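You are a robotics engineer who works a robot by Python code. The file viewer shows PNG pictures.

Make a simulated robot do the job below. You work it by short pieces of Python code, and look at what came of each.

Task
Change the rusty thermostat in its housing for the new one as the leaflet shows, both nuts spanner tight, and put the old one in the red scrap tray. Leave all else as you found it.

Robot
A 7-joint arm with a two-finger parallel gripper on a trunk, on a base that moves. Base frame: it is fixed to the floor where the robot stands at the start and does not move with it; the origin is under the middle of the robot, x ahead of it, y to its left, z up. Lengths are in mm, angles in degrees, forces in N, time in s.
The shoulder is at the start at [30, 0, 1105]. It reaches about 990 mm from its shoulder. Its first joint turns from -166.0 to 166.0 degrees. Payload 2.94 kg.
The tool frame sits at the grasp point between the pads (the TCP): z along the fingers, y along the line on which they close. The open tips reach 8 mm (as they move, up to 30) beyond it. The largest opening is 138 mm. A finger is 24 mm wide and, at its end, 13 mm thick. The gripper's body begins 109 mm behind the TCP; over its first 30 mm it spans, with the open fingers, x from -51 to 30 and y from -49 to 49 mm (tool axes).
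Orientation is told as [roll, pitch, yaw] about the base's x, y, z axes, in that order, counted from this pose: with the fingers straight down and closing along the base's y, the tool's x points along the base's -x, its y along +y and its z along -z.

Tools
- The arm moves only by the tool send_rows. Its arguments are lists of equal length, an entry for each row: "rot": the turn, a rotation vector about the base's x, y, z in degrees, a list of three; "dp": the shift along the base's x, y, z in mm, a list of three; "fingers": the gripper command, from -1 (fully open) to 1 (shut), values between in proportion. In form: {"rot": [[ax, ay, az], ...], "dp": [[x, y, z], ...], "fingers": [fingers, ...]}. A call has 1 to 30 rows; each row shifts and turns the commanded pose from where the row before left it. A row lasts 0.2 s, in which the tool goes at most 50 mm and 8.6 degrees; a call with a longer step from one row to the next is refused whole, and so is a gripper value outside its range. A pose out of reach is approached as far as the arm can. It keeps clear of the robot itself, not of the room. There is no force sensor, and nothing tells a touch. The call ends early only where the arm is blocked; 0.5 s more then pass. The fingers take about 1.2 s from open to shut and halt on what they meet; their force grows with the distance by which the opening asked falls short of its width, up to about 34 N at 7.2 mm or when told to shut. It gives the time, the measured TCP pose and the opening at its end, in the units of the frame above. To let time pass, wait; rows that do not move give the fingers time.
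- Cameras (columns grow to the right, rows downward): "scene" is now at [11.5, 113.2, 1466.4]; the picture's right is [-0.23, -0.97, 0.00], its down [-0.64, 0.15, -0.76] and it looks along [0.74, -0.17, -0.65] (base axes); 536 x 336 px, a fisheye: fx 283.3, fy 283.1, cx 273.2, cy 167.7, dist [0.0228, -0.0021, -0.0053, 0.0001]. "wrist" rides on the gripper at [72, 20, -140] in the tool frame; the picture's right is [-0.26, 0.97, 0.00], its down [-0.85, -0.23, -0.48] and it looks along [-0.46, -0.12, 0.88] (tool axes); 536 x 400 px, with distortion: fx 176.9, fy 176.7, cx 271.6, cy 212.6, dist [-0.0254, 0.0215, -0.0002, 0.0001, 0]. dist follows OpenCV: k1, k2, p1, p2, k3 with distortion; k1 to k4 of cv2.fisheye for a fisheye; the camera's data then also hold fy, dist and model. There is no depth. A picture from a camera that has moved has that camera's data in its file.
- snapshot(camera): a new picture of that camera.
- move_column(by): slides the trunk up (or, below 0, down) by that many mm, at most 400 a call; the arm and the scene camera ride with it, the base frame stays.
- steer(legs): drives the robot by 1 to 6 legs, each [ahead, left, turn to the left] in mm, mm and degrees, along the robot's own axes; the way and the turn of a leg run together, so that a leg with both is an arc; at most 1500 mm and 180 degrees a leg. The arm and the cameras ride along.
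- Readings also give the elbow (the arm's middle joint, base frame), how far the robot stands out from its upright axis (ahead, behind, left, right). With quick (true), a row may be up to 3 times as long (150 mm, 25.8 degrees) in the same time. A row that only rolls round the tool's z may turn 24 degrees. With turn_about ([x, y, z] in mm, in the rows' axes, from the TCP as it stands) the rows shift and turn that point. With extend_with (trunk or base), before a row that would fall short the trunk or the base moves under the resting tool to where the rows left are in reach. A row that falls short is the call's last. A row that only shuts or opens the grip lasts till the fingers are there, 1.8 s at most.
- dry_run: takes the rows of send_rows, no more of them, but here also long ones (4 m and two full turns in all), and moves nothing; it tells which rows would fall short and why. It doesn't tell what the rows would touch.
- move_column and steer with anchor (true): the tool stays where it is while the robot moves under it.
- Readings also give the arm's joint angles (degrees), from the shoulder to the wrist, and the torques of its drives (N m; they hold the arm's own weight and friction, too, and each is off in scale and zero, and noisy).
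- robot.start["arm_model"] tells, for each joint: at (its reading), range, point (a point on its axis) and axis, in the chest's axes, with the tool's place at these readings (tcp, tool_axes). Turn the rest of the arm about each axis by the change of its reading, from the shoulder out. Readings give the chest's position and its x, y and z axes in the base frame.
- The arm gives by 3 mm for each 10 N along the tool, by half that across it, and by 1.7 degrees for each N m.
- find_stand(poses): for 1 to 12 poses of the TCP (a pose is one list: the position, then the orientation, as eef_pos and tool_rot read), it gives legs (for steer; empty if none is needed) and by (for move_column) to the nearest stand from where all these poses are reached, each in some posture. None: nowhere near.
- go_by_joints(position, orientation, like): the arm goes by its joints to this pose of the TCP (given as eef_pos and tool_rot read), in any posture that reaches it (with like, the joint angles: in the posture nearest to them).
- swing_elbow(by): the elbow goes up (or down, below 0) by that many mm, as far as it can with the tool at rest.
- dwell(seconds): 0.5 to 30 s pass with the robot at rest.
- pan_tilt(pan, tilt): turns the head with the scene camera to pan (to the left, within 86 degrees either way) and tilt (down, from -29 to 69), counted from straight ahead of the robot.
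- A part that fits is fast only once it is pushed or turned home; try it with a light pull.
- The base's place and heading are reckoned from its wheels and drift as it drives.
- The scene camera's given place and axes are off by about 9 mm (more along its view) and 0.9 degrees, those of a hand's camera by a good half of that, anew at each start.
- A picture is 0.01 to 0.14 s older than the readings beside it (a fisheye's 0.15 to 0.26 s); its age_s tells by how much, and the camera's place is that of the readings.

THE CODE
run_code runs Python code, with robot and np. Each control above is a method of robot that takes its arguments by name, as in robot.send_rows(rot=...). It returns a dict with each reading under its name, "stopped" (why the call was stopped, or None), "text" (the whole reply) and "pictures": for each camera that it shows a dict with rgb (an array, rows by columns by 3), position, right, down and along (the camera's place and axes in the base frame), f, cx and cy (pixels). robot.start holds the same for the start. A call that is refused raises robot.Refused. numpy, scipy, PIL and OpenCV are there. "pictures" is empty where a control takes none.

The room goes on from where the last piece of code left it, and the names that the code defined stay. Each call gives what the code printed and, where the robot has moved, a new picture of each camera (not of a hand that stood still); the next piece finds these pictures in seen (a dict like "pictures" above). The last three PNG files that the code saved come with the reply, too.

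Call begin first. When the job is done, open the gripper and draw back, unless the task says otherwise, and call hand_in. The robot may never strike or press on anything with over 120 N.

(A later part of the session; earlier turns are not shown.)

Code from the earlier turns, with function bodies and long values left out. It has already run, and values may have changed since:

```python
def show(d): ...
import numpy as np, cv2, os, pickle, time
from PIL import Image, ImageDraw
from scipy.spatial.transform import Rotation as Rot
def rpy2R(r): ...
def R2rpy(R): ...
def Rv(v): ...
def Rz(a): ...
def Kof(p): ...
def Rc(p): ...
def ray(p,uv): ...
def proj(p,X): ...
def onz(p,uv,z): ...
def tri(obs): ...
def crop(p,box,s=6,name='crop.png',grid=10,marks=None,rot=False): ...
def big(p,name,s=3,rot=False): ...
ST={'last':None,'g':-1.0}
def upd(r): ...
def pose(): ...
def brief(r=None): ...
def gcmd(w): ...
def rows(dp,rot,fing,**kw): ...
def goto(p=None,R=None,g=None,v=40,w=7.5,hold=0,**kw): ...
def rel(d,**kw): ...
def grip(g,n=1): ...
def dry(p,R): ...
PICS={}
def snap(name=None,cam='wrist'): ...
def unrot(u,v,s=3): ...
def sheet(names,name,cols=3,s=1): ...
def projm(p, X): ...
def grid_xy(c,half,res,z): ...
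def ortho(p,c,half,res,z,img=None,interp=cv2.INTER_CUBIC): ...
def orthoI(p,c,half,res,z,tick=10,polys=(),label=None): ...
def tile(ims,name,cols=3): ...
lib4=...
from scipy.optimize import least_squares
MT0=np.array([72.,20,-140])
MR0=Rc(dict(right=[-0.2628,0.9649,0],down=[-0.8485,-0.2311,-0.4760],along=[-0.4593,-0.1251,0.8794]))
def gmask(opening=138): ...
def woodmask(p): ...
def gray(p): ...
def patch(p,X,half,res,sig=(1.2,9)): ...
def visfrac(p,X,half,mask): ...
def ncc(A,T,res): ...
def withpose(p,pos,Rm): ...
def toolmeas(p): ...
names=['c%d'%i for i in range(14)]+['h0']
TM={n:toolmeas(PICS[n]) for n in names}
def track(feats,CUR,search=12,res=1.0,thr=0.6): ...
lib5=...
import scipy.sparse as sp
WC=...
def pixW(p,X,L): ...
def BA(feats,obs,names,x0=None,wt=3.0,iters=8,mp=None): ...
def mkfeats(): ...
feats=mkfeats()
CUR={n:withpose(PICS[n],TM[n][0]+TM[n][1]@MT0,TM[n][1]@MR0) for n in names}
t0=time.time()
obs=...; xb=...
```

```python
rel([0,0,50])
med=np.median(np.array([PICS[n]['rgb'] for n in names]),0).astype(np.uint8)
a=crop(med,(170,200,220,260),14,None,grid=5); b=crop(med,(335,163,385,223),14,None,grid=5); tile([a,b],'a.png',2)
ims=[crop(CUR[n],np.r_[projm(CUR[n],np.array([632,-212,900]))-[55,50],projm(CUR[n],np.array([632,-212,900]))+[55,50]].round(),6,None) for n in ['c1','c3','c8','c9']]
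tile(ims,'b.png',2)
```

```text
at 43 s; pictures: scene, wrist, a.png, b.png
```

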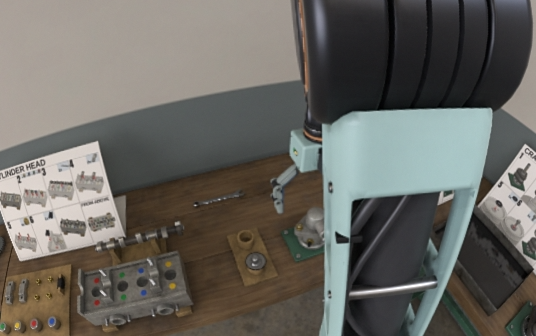

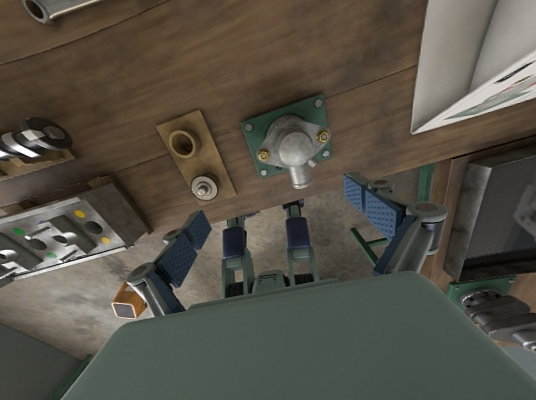

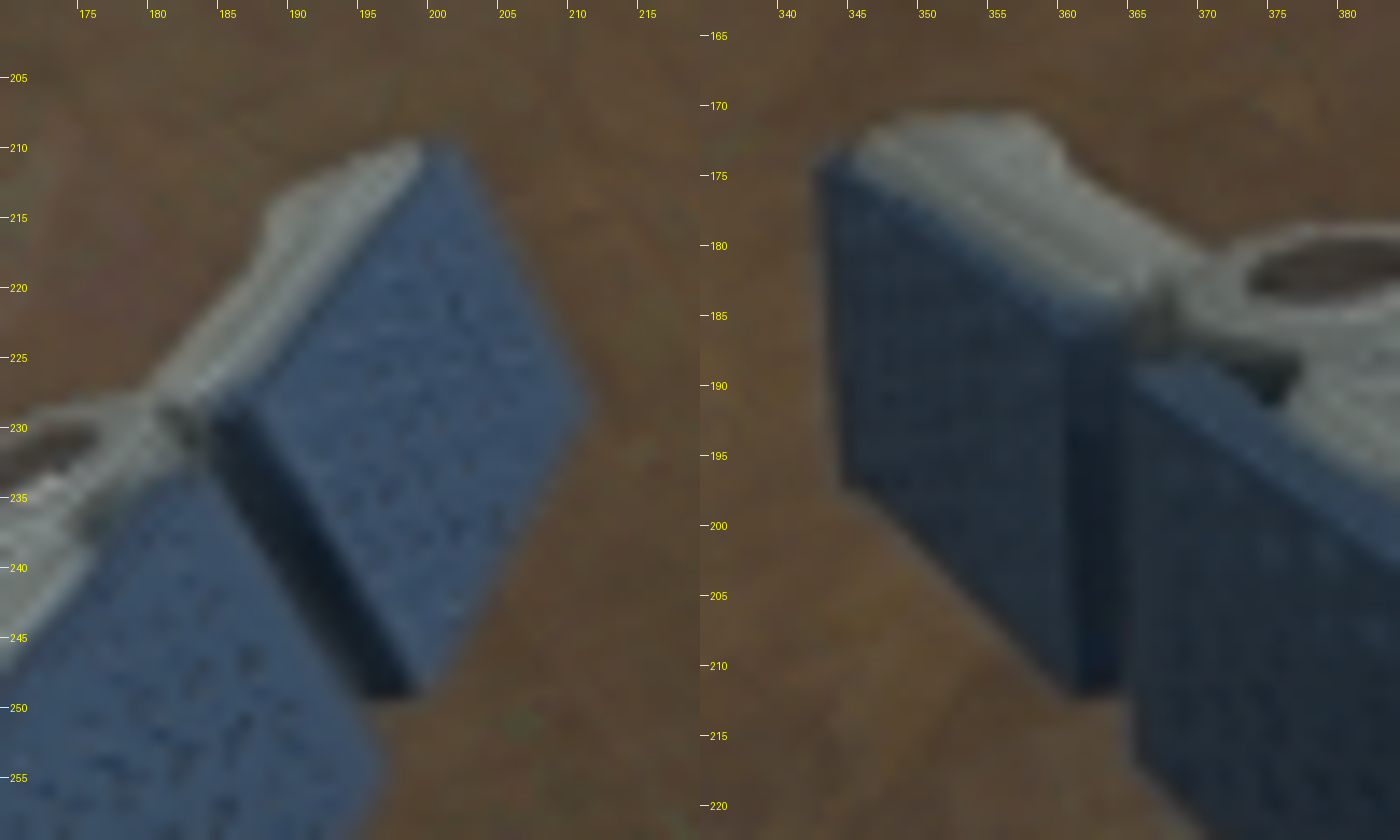

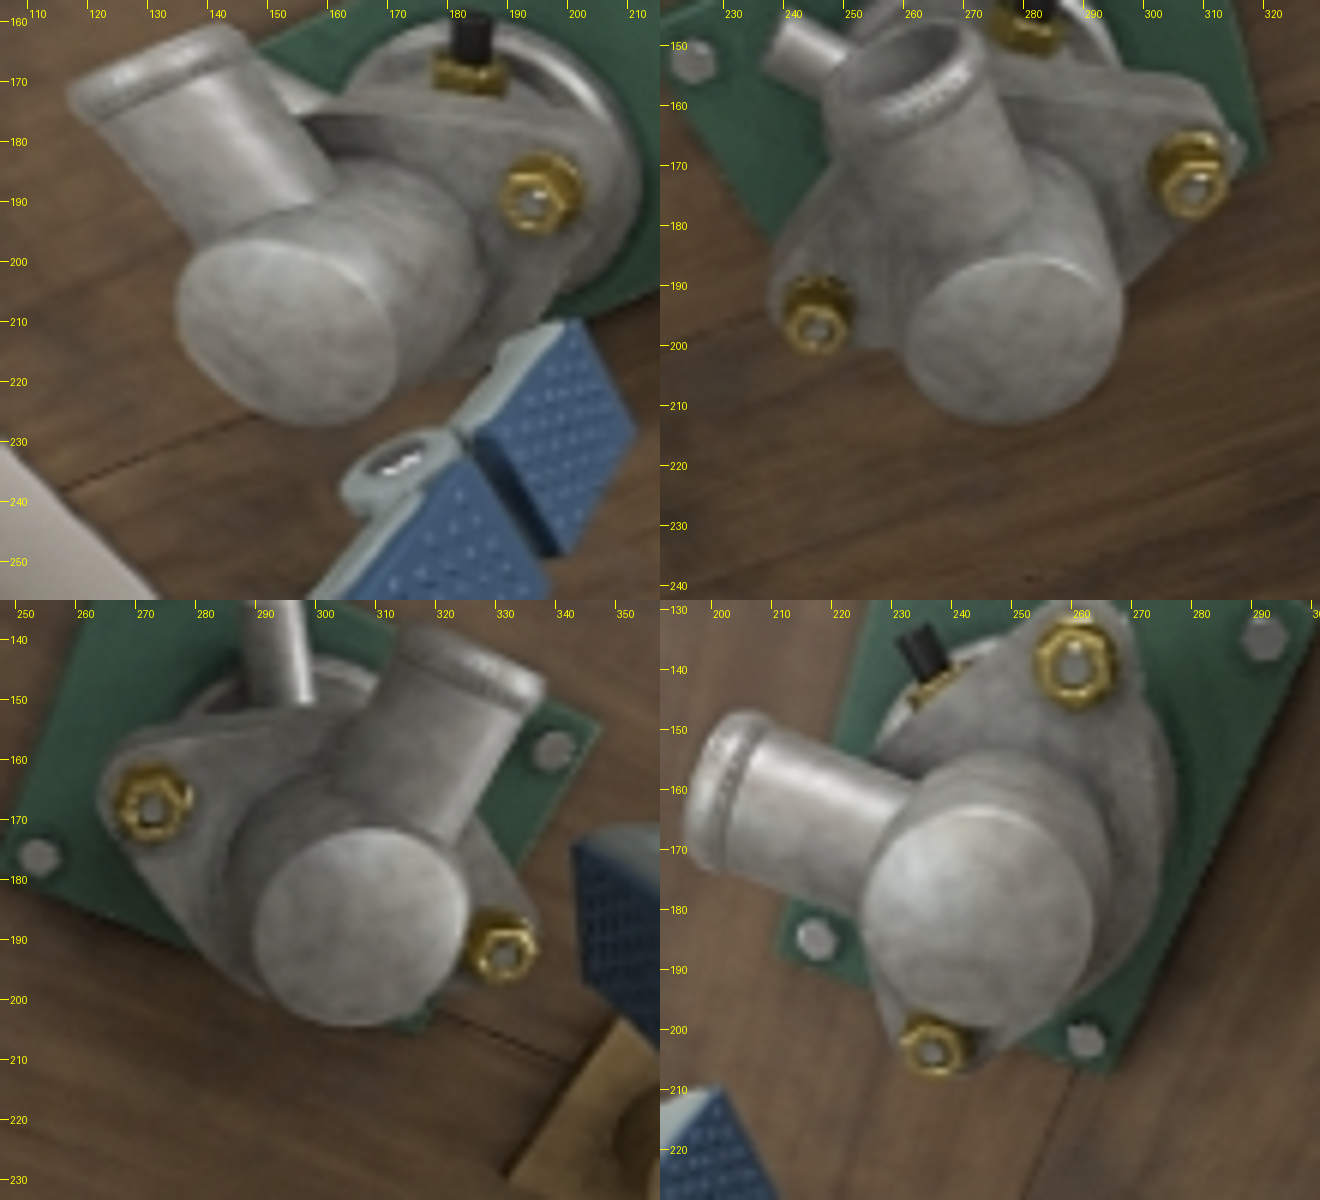

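```python
def toolcam(mt,mr): return withpose(WC,mt,mr)
TC=toolcam(MT0+xb[:3],Rv(xb[3:6])@MR0); TC['model']='radial'
def ony(p,uv,y):
    d=ray(p,uv);o=p['position'];return o+d*(y-o[1])/d[1]
for nm,T in [('fit',TC),('nom',toolcam(MT0,MR0))]:
    print(nm)
    for uv in [(202.3,209.6),(212,228.3),(187.5,228.6),(199.5,249)]: print(ony(T,uv,-69.1).round(1))
    for uv in [(342.6,174.6),(344.5,197.2),(360.5,186.7),(361,212)]: print(ony(T,uv,69.1).round(1))
print('studL',tri([(CUR['c1'],(194.3,190)),(CUR['c3'],(308.3,173.3)),(CUR['c8'],(331.5,192.7)),(CUR['c9'],(260.5,139))]))
print('studR',tri([(CUR['c3'],(245.6,197.2)),(CUR['c8'],(272.9,168.2)),(CUR['c9'],(236.8,203.5))]))
print('top',tri([(CUR['c1'],(153,212)),(CUR['c3'],(278,199)),(CUR['c8'],(307.5,188)),(CUR['c9'],(244.5,181))]))
```

```text
fit
[ 11.  -69.1   7.5]
[-12.4 -69.1   7.5]
[ 11.9 -69.1 -28. ]
[-10.4 -69.1 -28.3]
[11.2 69.1  4.8]
[-11.6  69.1   4.5]
[ 12.9  69.1 -30.9]
[ -8.7  69.1 -30.5]
nom
[ 11.2 -69.1  18. ]
[-12.3 -69.1  18.1]
[ 11.7 -69.1 -17.3]
[-10.7 -69.1 -17.5]
[12.2 69.1 13.8]
[-10.4  69.1  13.7]
[ 14.1  69.1 -22.4]
[ -7.2  69.1 -21.7]
studL (array([ 624.74863838, -163.67053647,  887.41359941]), [[0.1, -0.1], [0.2, 0.2], [-0.0, -0.2], [-0.0, 0.2]])
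studR (array([ 635.86234304, -255.34332665,  888.02186074]), [[-0.0, -0.1], [0.0, 0.1], [0.0, 0.1]])
top (array([ 629.73271457, -209.59939844,  917.73827302]), [[0.5, -0.4], [-0.0, 0.2], [0.2, 0.1], [-0.3, 0.6]])
at 43 s; pictures: none, as the robot has not moved
```

```python
obs=track(feats,CUR,search=4); xb=BA(feats,obs,names,xb,wt=5,mp={2:(-8.0,0.4)})
obs=track(feats,CUR,search=3); xb=BA(feats,obs,names,xb,wt=5,mp={2:(-8.0,0.4)})
MT=MT0+xb[:3]; MR=Rv(xb[3:6])@MR0; ZT=xb[6]; TC=toolcam(MT,MR)
MAP=[dict(f) for k,f in enumerate(feats) if sum(o[0]==k for o in obs)>=4 and 'T' in f]
for f in MAP:
    k=[i for i,g in enumerate(feats) if g['X'] is f['X']][0]
    f['T']=np.mean([patch(CUR[o[1]],f['X'],f['half'],1.0) for o in obs if o[0]==k],0)
print(len(MAP))
lib6=r'''
def cal(p,refine=True,verbose=False):
    t,Rt=toolmeas(p); q=withpose(p,t+Rt@MT,Rt@MR); q['t']=t;q['R']=Rt;q['n']=0
    if not refine: return q
    wm=woodmask(q); gm=gmask(q.get('open',138)); gray(q); O=[]
    for f in MAP:
        if visfrac(q,f['X'],f['half']+3,wm if f['kind']=='t' else gm)<0.985: continue
        v=ncc(patch(q,f['X'],f['half']+5,1.0),f['T'],1.0)
        if v and v[1]>(0.7 if f['kind']=='t' else 0.85):
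            L=np.linalg.cholesky(v[2]/max(1-v[1],0.04)).T
            O.append((f['X'],projm(q,f['X']+np.r_[v[0],0]),pixW(q,f['X'],L)*4))
    if len(O)<4:
        if verbose: print('few features',len(O))
        return q
    X=np.array([o[0] for o in O]);uv=np.array([o[1] for o in O]);Ls=np.array([o[2] for o in O])
    def res(v):
        R_=Rv(v[3:])@Rt; c=(X-(t+v[:3]+R_@MT))@(R_@MR)
        return np.r_[np.einsum('nij,nj->ni',Ls,projm(WC,c)-uv).ravel(),v[:3]/.5,v[3:]/.05]
    s=least_squares(res,np.zeros(6),loss='soft_l1',f_scale=1.5); v=s.x
    R_=Rv(v[3:])@Rt; q=withpose(q,t+v[:3]+R_@MT,R_@MR); q['t']=t+v[:3];q['R']=R_;q['n']=len(O)
    if verbose: print('n',len(O),'corr',v.round(2),'sd',np.sqrt(np.diag(np.linalg.inv(s.jac.T@s.jac)))[:3].round(2),'med',np.median(np.abs(s.fun)).round(2))
    return q
def look(name,refine=True,verbose=True):
    p=snap(name); q=cal(p,refine); q['cp']=ST['cp'].copy(); q['cR']=ST['cR'].copy(); PICS[name]=p; CUR[name]=q
    if verbose: print(name,'n',q['n'],'tcp',q['t'].round(2),'rpy',R2rpy(q['R']).round(2),'err',(q['t']-ST['cp']).round(2),np.degrees(Rot.from_matrix(q['R']@ST['cR'].T).as_rotvec()).round(2),'open',q['open'])
    return q
def around(q,X,h=40,s=8,marks=None,grid=10):
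    u=projm(q,np.array(X,float)).round(); 
    return crop(q,np.r_[u-h,u+h],s,None,grid=grid,marks=None if marks is None else projm(q,np.array(marks,float).reshape(-1,3)))
'''
open('lib6.py','w').write(lib6); exec(lib6)
for n in ['c2','c6']: cal(PICS[n],verbose=True); print(xb[7+6*names.index(n):13+6*names.index(n)].round(2))
goto([640,-170,1020],[0,0,-90]); goto([760,-100,980],[0,0,0],hold=2)
for w in [100,70,45,30,20,13,6,0]:
    grip(gcmd(w)); q=look('g%d'%w); 
tile([crop(CUR['g%d'%w],(200,140,380,290),3,None,grid=20) for w in [100,70,45,30,20,13,6,0]],'a.png',3)
```

```text
nobs 1187 med 0.4 mount [ 0.33 -2.15 -8.25 -0.52 -0.3  -0.13] zt 799.22 sd [0.17 0.16 0.38 0.01 0.02 0.09 0.66]
nobs 1186 med 0.4 mount [ 0.33 -2.15 -8.25 -0.52 -0.3  -0.13] zt 799.23 sd [0.17 0.16 0.38 0.01 0.02 0.09 0.66]
139
n 102 corr [ 0.15 -0.23 -0.39  0.06 -0.03  0.01] sd [0.08 0.1  0.06] med 0.34
[ 0.18 -0.16 -0.4   0.04 -0.02  0.01]
n 76 corr [ 0.22  0.04  0.36  0.   -0.    0.02] sd [0.07 0.1  0.09] med 0.3
[0.24 0.05 0.39 0.   0.   0.02]
g100 n 90 tcp [ 760.11 -101.31  980.51] rpy [-0.29 -0.13 -0.11] err [ 0.11 -1.31  0.51] [-0.29 -0.13 -0.11] open 100.1
g70 n 87 tcp [ 760.13 -101.47  980.57] rpy [-0.26 -0.11 -0.11] err [ 0.13 -1.47  0.57] [-0.26 -0.11 -0.11] open 69.7
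g45 n 83 tcp [ 760.11 -101.4   980.57] rpy [-0.27 -0.12 -0.11] err [ 0.11 -1.4   0.57] [-0.27 -0.12 -0.11] open 44.7
g30 n 82 tcp [ 760.11 -101.29  980.5 ] rpy [-0.29 -0.12 -0.11] err [ 0.11 -1.29  0.5 ] [-0.29 -0.12 -0.11] open 29.9
g20 n 82 tcp [ 760.13 -101.37  980.57] rpy [-0.27 -0.12 -0.11] err [ 0.13 -1.37  0.57] [-0.27 -0.12 -0.12] open 20.1
g13 n 85 tcp [ 760.13 -101.29  980.52] rpy [-0.29 -0.12 -0.12] err [ 0.13 -1.29  0.52] [-0.29 -0.12 -0.12] open 12.8
g6 n 87 tcp [ 760.14 -101.32  980.46] rpy [-0.29 -0.12 -0.12] err [ 0.14 -1.32  0.46] [-0.29 -0.12 -0.12] open 5.8
g0 n 92 tcp [ 760.15 -101.29  980.47] rpy [-0.29 -0.11 -0.11] err [ 0.15 -1.29  0.47] [-0.29 -0.11 -0.11] open 0.0
at 54 s; pictures: scene, wrist, a.png
```

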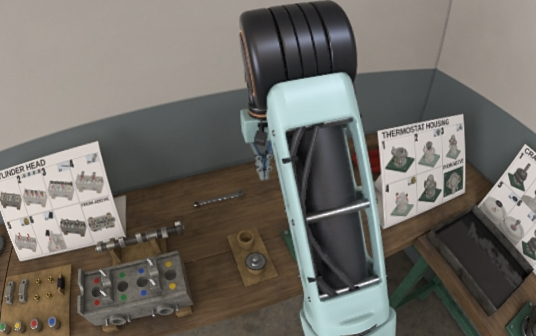

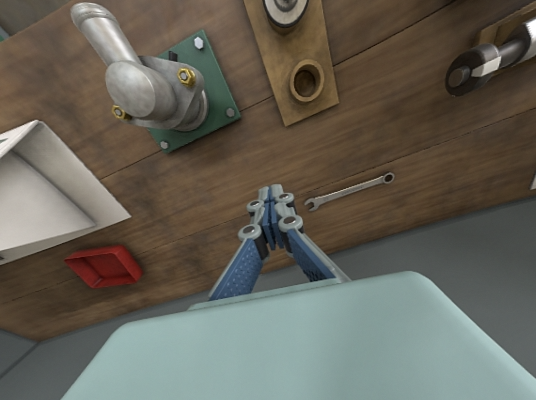

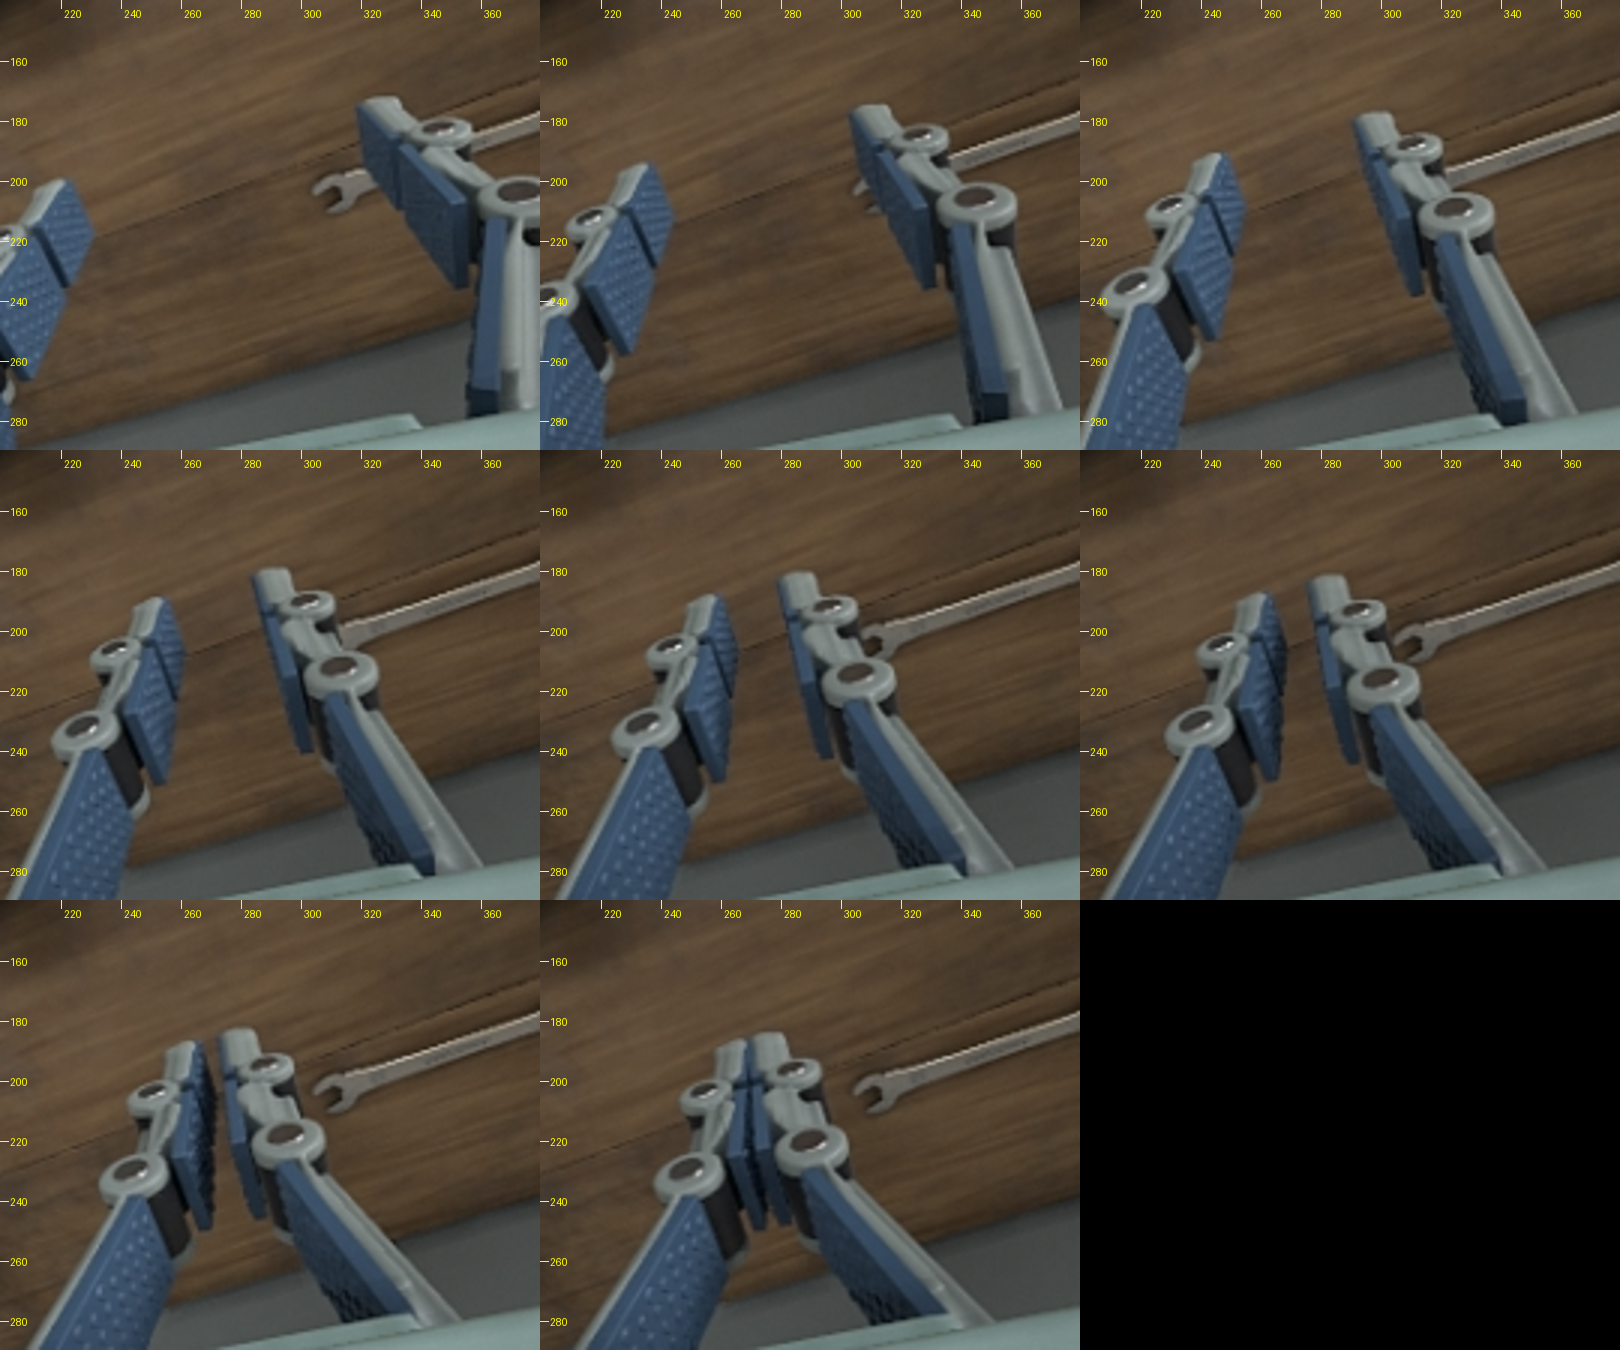

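```python
def toolplane(p,O,U,V,ur,vr,res,tick=10,lines=(),cam=None):
    cam=TC if cam is None else cam
    us=np.arange(ur[0],ur[1],res)+res/2; vs=np.arange(vr[0],vr[1],res)+res/2
    X=np.array(O,float)+us[None,:,None]*np.array(U,float)+vs[:,None,None]*np.array(V,float)
    uv=projm(cam,X).astype(np.float32)
    I=Image.fromarray(cv2.remap(p['rgb'],uv[...,0],uv[...,1],cv2.INTER_CUBIC)); D=ImageDraw.Draw(I)
    f=lambda u,v:((u-ur[0])/res-.5,(v-vr[0])/res-.5)
    for u in np.arange(np.ceil(ur[0]/tick)*tick,ur[1],tick):
        a=f(u,0)[0];D.line([(a,0),(a,6)],fill=(255,255,0));D.text((a-6,8),'%d'%u,fill=(255,255,0))
    for v in np.arange(np.ceil(vr[0]/tick)*tick,vr[1],tick):
        a=f(0,v)[1];D.line([(0,a),(6,a)],fill=(255,255,0));D.text((8,a-5),'%d'%v,fill=(255,255,0))
    for P in lines: D.line([f(*q) for q in P],fill=(0,255,255))
    return I
tile([toolplane(PICS['g%d'%w],[11.5,0,0],[0,1,0],[0,0,1],(-55,55),(-70,45),0.21,lines=[[(-PICS['g%d'%w]['open']/2,25),(-PICS['g%d'%w]['open']/2,40)],[(PICS['g%d'%w]['open']/2,25),(PICS['g%d'%w]['open']/2,40)]]) for w in [70,45,30,20,13,0]],'a.png',3)
```

```text
at 54 s; pictures: a.png
```

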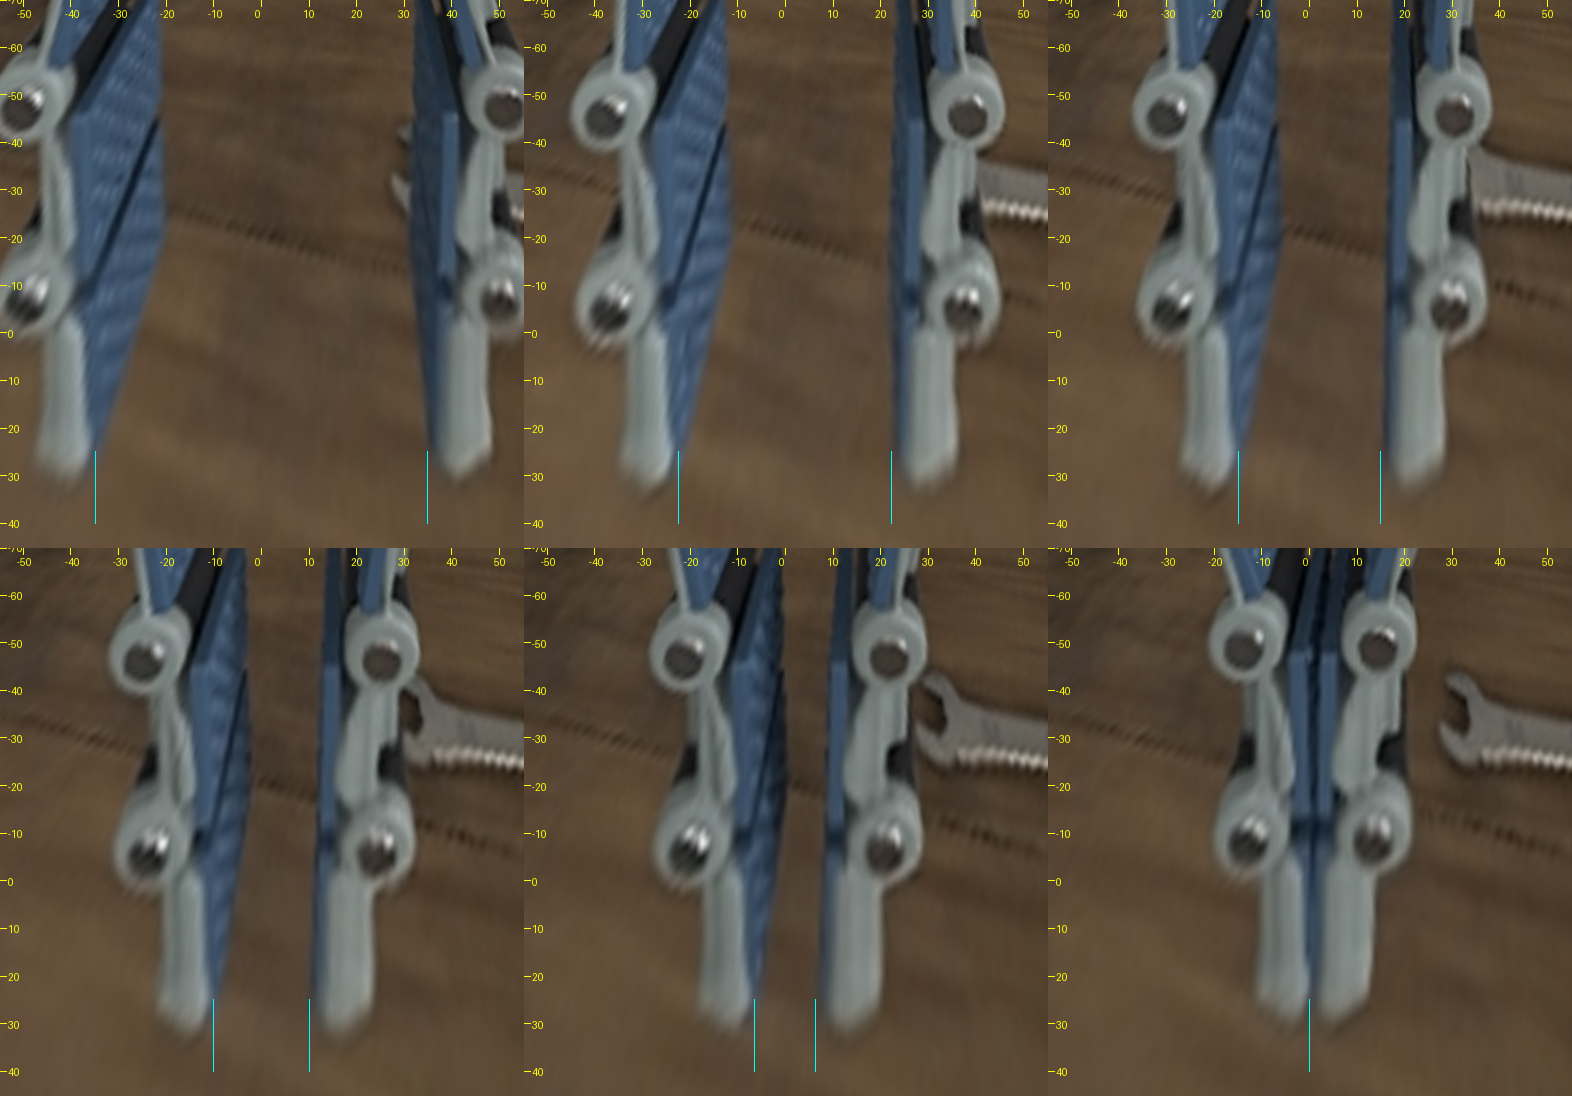

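```python
grip(-1)
sv=[([850,0,900],[0,0,0]),([870,-20,850],[0,0,0]),([860,40,850],[0,0,0]),([855,95,850],[0,0,0]),([800,40,850],[0,-25,0])]
for i,(pp,rr) in enumerate(sv):
    r=dry(pp,rr)
    if 'every row' not in r['text']: continue
    goto(pp,rr,hold=2); look('sp%d'%i)
brief()
ns=[n for n in ['sp0','sp1','sp2','sp3','sp4'] if n in CUR]
tile([orthoI(CUR[n],(850,30),(30,110),0.15,ZT+5,label=n) for n in ns[1:]],'a.png',1)
```

```text
every row is in reach
sp0 n 69 tcp [849.92  -1.69 901.38] rpy [-0.34 -0.05 -0.16] err [-0.08 -1.69  1.38] [-0.34 -0.05 -0.16] open 138.0
every row is in reach
sp1 n 58 tcp [869.79 -22.07 849.52] rpy [-0.26 -0.03 -0.12] err [-0.21 -2.07 -0.48] [-0.26 -0.03 -0.12] open 138.0
every row is in reach
sp2 n 50 tcp [859.52  37.69 849.67] rpy [-0.44 -0.12 -0.15] err [-0.48 -2.31 -0.33] [-0.44 -0.12 -0.15] open 138.0
every row is in reach
sp3 n 41 tcp [853.68  91.68 849.36] rpy [-0.46 -0.11 -0.15] err [-1.32 -3.32 -0.64] [-0.46 -0.11 -0.15] open 138.0
every row is in reach
sp4 n 52 tcp [799.32  35.52 851.27] rpy [  0.13 -25.35  -0.13] err [-0.68 -4.48  1.27] [ 0.12 -0.35 -0.07] open 138.0
t 61.6 pos [800.1, 36.2, 851.7] rot [0.0, -25.3, -0.2] open 138.0 q [-26.3, 38.7, -13.9, 108.2, 8.8, 9.8, 8.9] tq [-0.74, -16.89, -2.13, -6.68, 0.03, -0.91, 0.02] chest 1105.1
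at 62 s; pictures: scene, wrist, a.png
```

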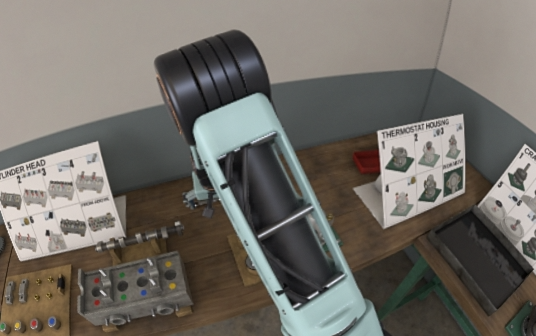

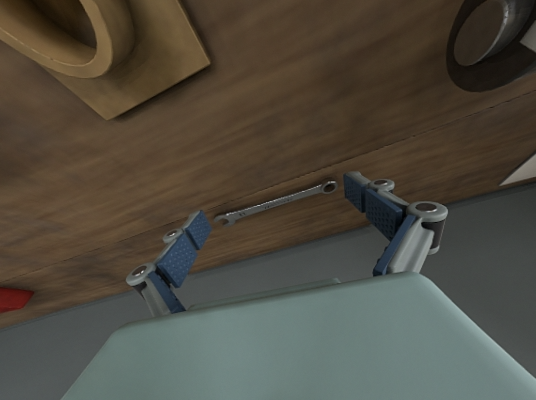

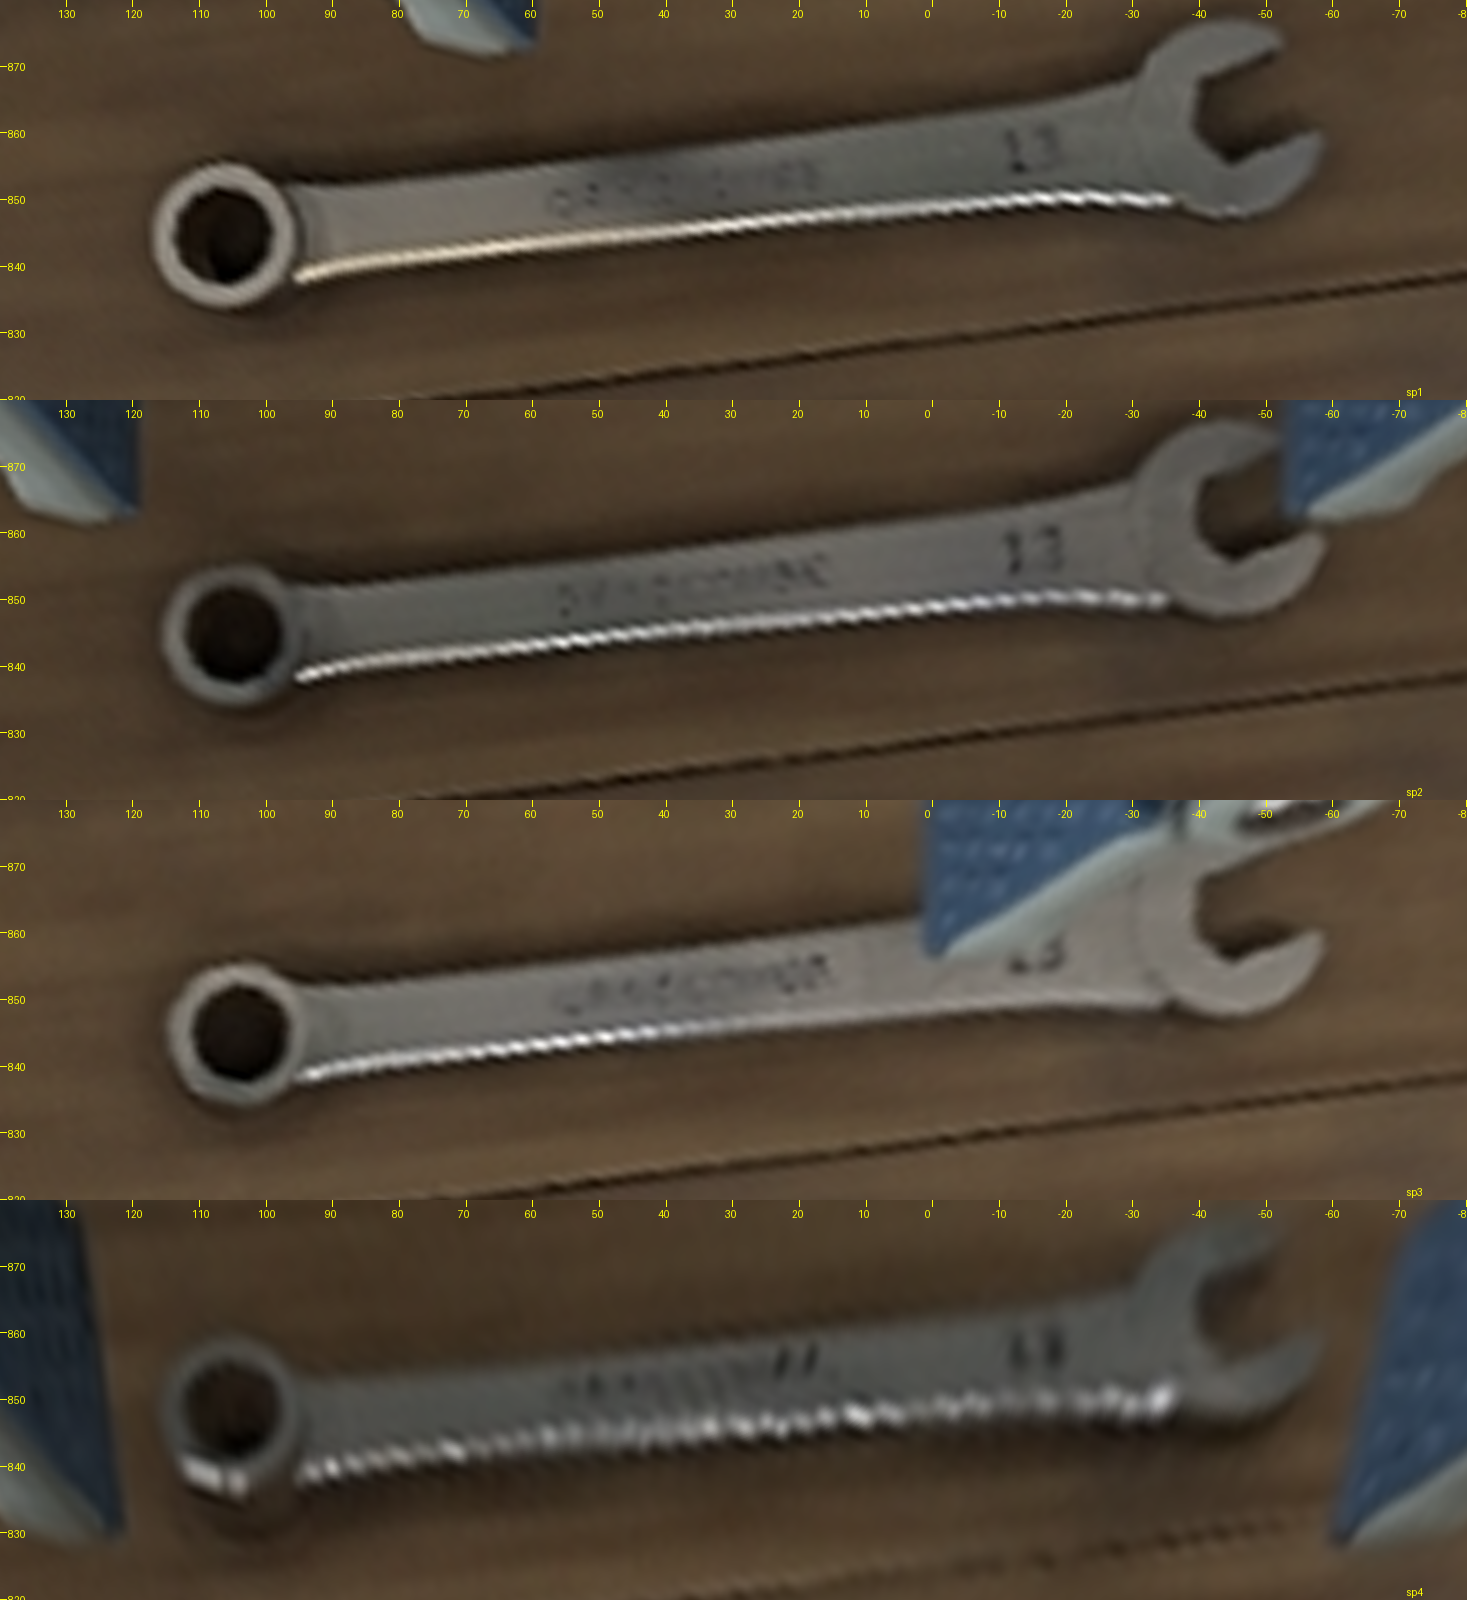

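```python
goto([830,20,900],[0,-10,0]); goto([780,-100,960],[0,0,0]); goto([760,-185,900],[0,0,0])
nv=[([760,-185,850],[0,0,0]),([715,-180,850],[0,0,0]),([720,-130,860],[0,0,0]),([720,-230,850],[0,0,0]),([722,-275,850],[0,0,0]),([770,-275,850],[0,0,0])]
for i,(pp,rr) in enumerate(nv):
    goto(pp,rr,hold=2,v=25); look('n%d'%i)
brief()
SL=np.array([624.7,-163.7,886.]);SR=np.array([635.9,-255.3,886.])
tile([around(CUR[n],SL,33,8) for n in ['n0','n1','n2','n3']]+[around(CUR[n],SR,33,8) for n in ['n4','n5']],'a.png',3)
```

```text
n0 n 48 tcp [ 758.39 -187.8   850.81] rpy [-0.33 -0.13  0.09] err [-1.61 -2.8   0.81] [-0.33 -0.13  0.09] open 138.0
n1 n 39 tcp [ 713.93 -182.61  850.23] rpy [-0.37 -0.29  0.14] err [-1.07 -2.61  0.23] [-0.37 -0.29  0.14] open 138.0
n2 n 37 tcp [ 718.4  -132.91  859.71] rpy [-0.42 -0.19  0.1 ] err [-1.6  -2.91 -0.29] [-0.42 -0.19  0.09] open 138.0
n3 n 43 tcp [ 717.49 -233.25  849.83] rpy [-0.35 -0.12  0.1 ] err [-2.51 -3.25 -0.17] [-0.35 -0.12  0.1 ] open 138.0
n4 n 43 tcp [ 720.5  -276.16  849.77] rpy [-0.26 -0.11  0.11] err [-1.5  -1.16 -0.23] [-0.26 -0.11  0.11] open 138.0
n5 n 54 tcp [ 768.98 -276.35  852.65] rpy [-0.4  -0.06  0.12] err [-1.02 -1.35  2.65] [-0.4  -0.06  0.12] open 138.0
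t 71.4 pos [769.2, -276.5, 852.4] rot [-0.4, -0.1, 0.1] open 138.0 q [10.5, 47.4, -13.0, 84.0, 12.1, 49.9, -27.3] tq [0.6, -20.19, -2.01, -6.93, 0.11, -0.31, -0.06] chest 1104.7
at 71 s; pictures: scene, wrist, a.png
```

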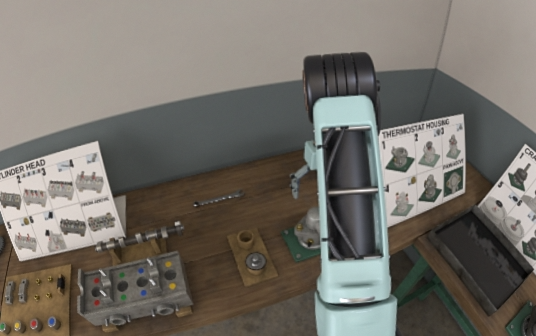

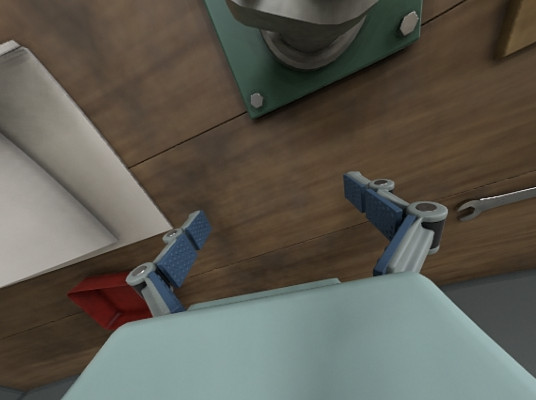

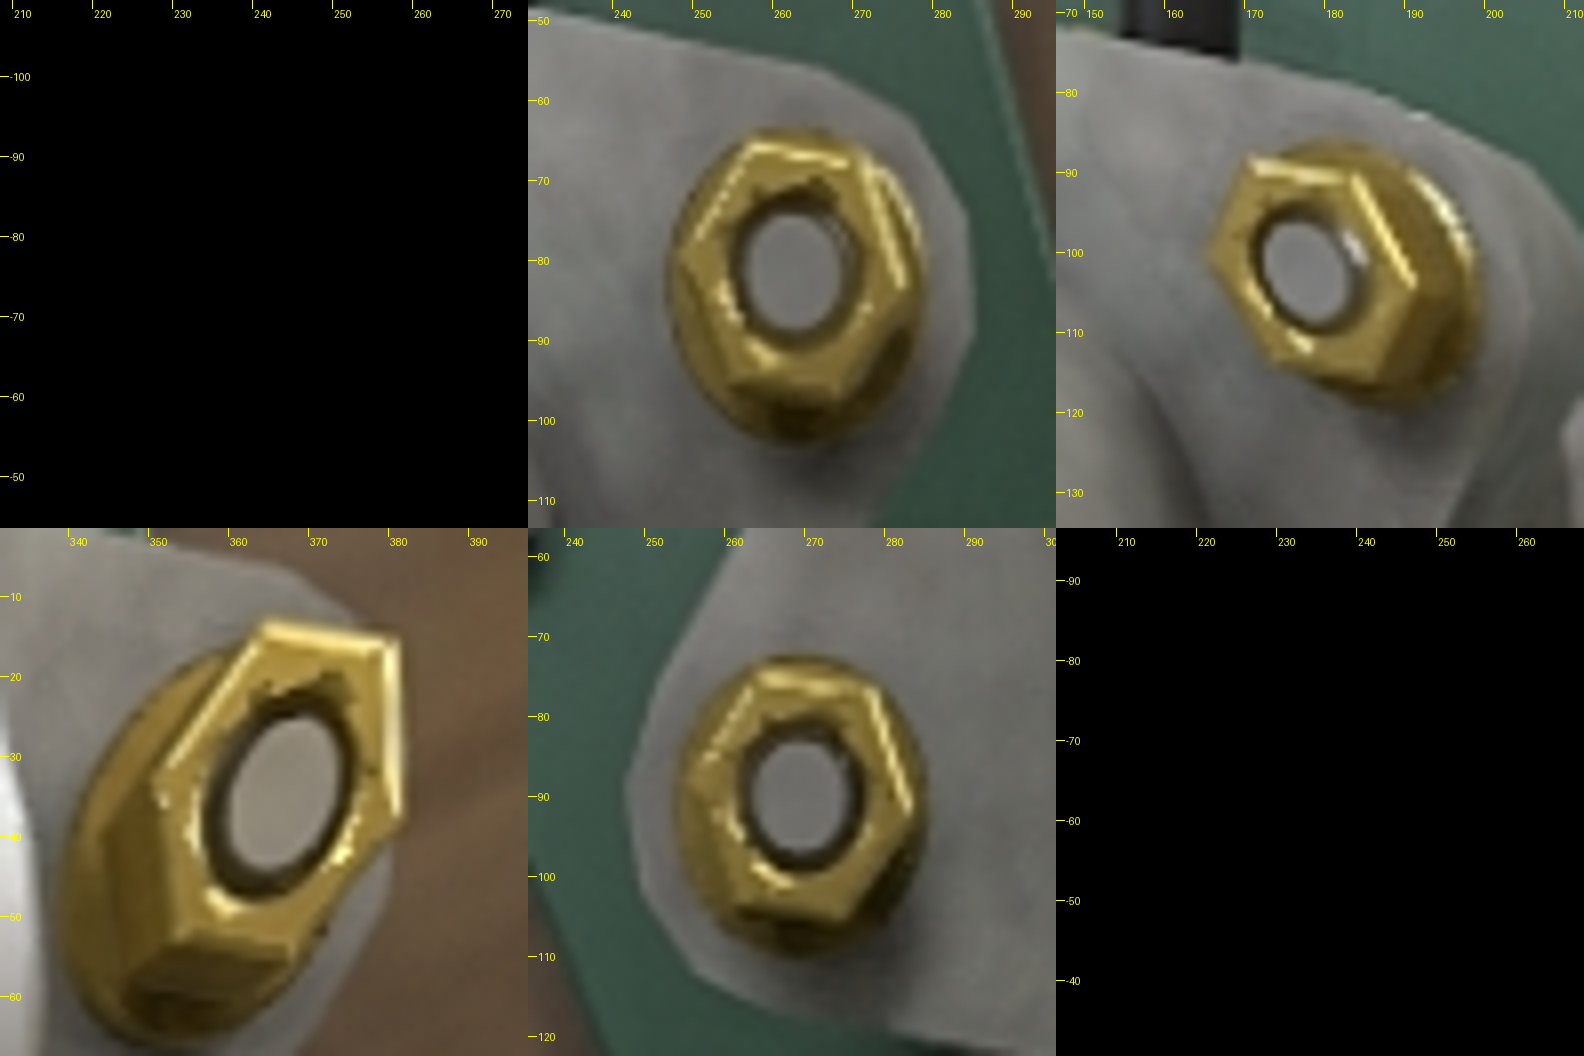

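```python
print('studL',tri([(CUR['n1'],(262.7,81.3)),(CUR['n2'],(177.6,103.1)),(CUR['n3'],(366.6,34.8))]))
print('cornerL',tri([(CUR['n1'],(276.6,83.6)),(CUR['n2'],(191.4,104.6)),(CUR['n3'],(381.4,37.6))]))
print('cornerL2',tri([(CUR['n1'],(248.2,79.2)),(CUR['n2'],(165.2,100.6)),(CUR['n3'],(350.6,31.6))]))
print('studR',tri([(CUR['n4'],(269.5,89.7)),(CUR['c3'],(245.6,197.2)),(CUR['c8'],(272.9,168.2)),(CUR['c9'],(236.8,203.5))]))
def circ(c,r,n=48): a=np.linspace(0,2*np.pi,n+1); return np.c_[c[0]+r*np.cos(a),c[1]+r*np.sin(a)]
def hexa(c,af,ang): a=np.radians(ang+60*np.arange(7)); r=af/np.sqrt(3); return np.c_[c[0]+r*np.cos(a),c[1]+r*np.sin(a)]
tile([orthoI(CUR[n],SL,16,0.08,886.5,tick=5,label=n) for n in ['n1','n2','n3']]+[orthoI(CUR['n4'],SR,16,0.08,886.5,tick=5,label='n4')]+[orthoI(CUR[n],SL,16,0.08,877,tick=5,label=n) for n in ['n1','n2','n3']]+[orthoI(CUR['n4'],SR,16,0.08,877,tick=5,label='n4')],'a.png',4)
```

```text
studL (array([ 625.29722309, -164.08613554,  888.49949828]), [[-0.3, 0.3], [0.0, -0.4], [0.2, 0.2]])
cornerL (array([ 627.90749696, -157.2632687 ,  887.52455462]), [[0.1, 0.2], [-0.1, -0.2], [-0.1, 0.1]])
cornerL2 (array([ 622.27450486, -170.77289365,  887.68562441]), [[-0.2, -0.2], [-0.1, -0.3], [0.1, 0.8]])
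studR (array([ 635.89342507, -255.17025105,  886.65513163]), [[-0.3, -0.1], [0.0, -0.1], [0.1, 0.1], [0.0, 0.1]])
at 71 s; pictures: a.png
```

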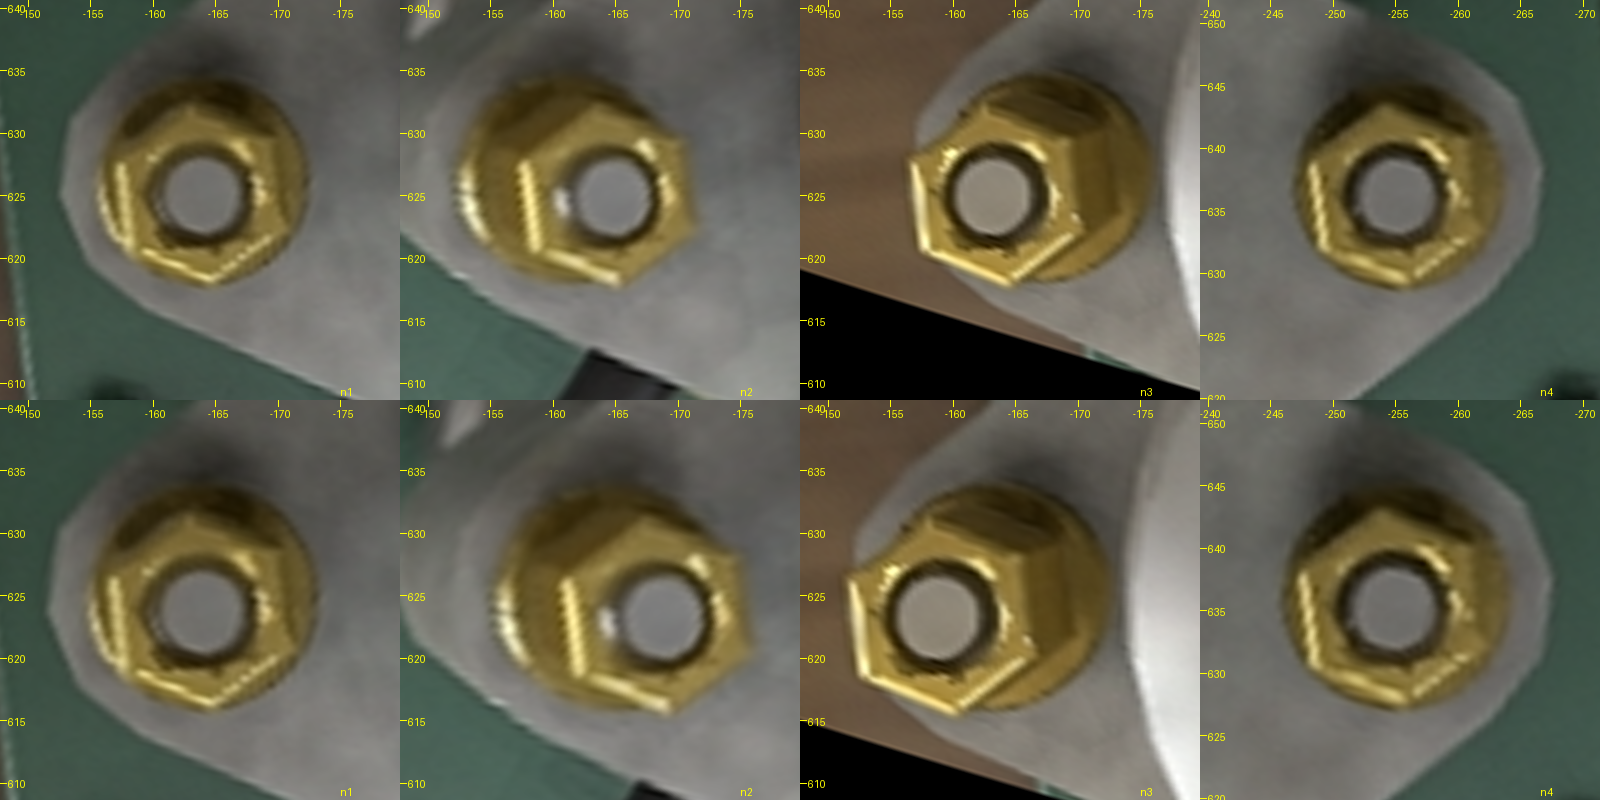

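```python
SL=np.array([625.2,-164.0,887.5]);SR=np.array([636.1,-255.3,887.5]); HC=(SL+SR)/2
obsr=[]
for n,(x,y) in dict(sp1=(844.7,106.2),sp2=(844.8,104.8),sp3=(845.2,103.8),sp4=(848.5,105.1)).items():
    obsr.append((CUR[n],projm(CUR[n],np.array([x,y,ZT+5]))))
X,e=tri(obsr);print(X,e,X[2]-ZT)
for n in ['sp1','sp2','sp3','sp4']: print(CUR[n]['position'].round(1))
RC=X
tile([orthoI(CUR[n],RC,15,0.075,RC[2],tick=5,label=n,polys=[[RC]]) for n in ['sp1','sp2','sp3','sp4']]+[orthoI(CUR[n],(863,-44),20,0.1,ZT+5.5,tick=5,label=n) for n in ['sp0','sp1','sp2','sp4']],'a.png',4)
tile([orthoI(CUR[n],HC,65,0.25,z,label=n+' %d'%z,polys=[[HC],circ(HC,r)]) for n,z,r in [('n3',877.5,24),('c5',877.5,24),('c13',877.5,24),('n3',916,21),('c5',916,21),('c13',916,21)]],'b.png',3)
```

```text
[843.73039776 103.84634585 808.25026367] [[-0.1, 0.0], [0.1, 0.1], [-0.1, -0.1], [0.1, -0.0]] 9.024045395789585
[797.4  -3.4 997.6]
[786.9  56.9 997.6]
[781.1 110.9 997.3]
[670.5  53.3 954.3]
at 71 s; pictures: a.png, b.png
```

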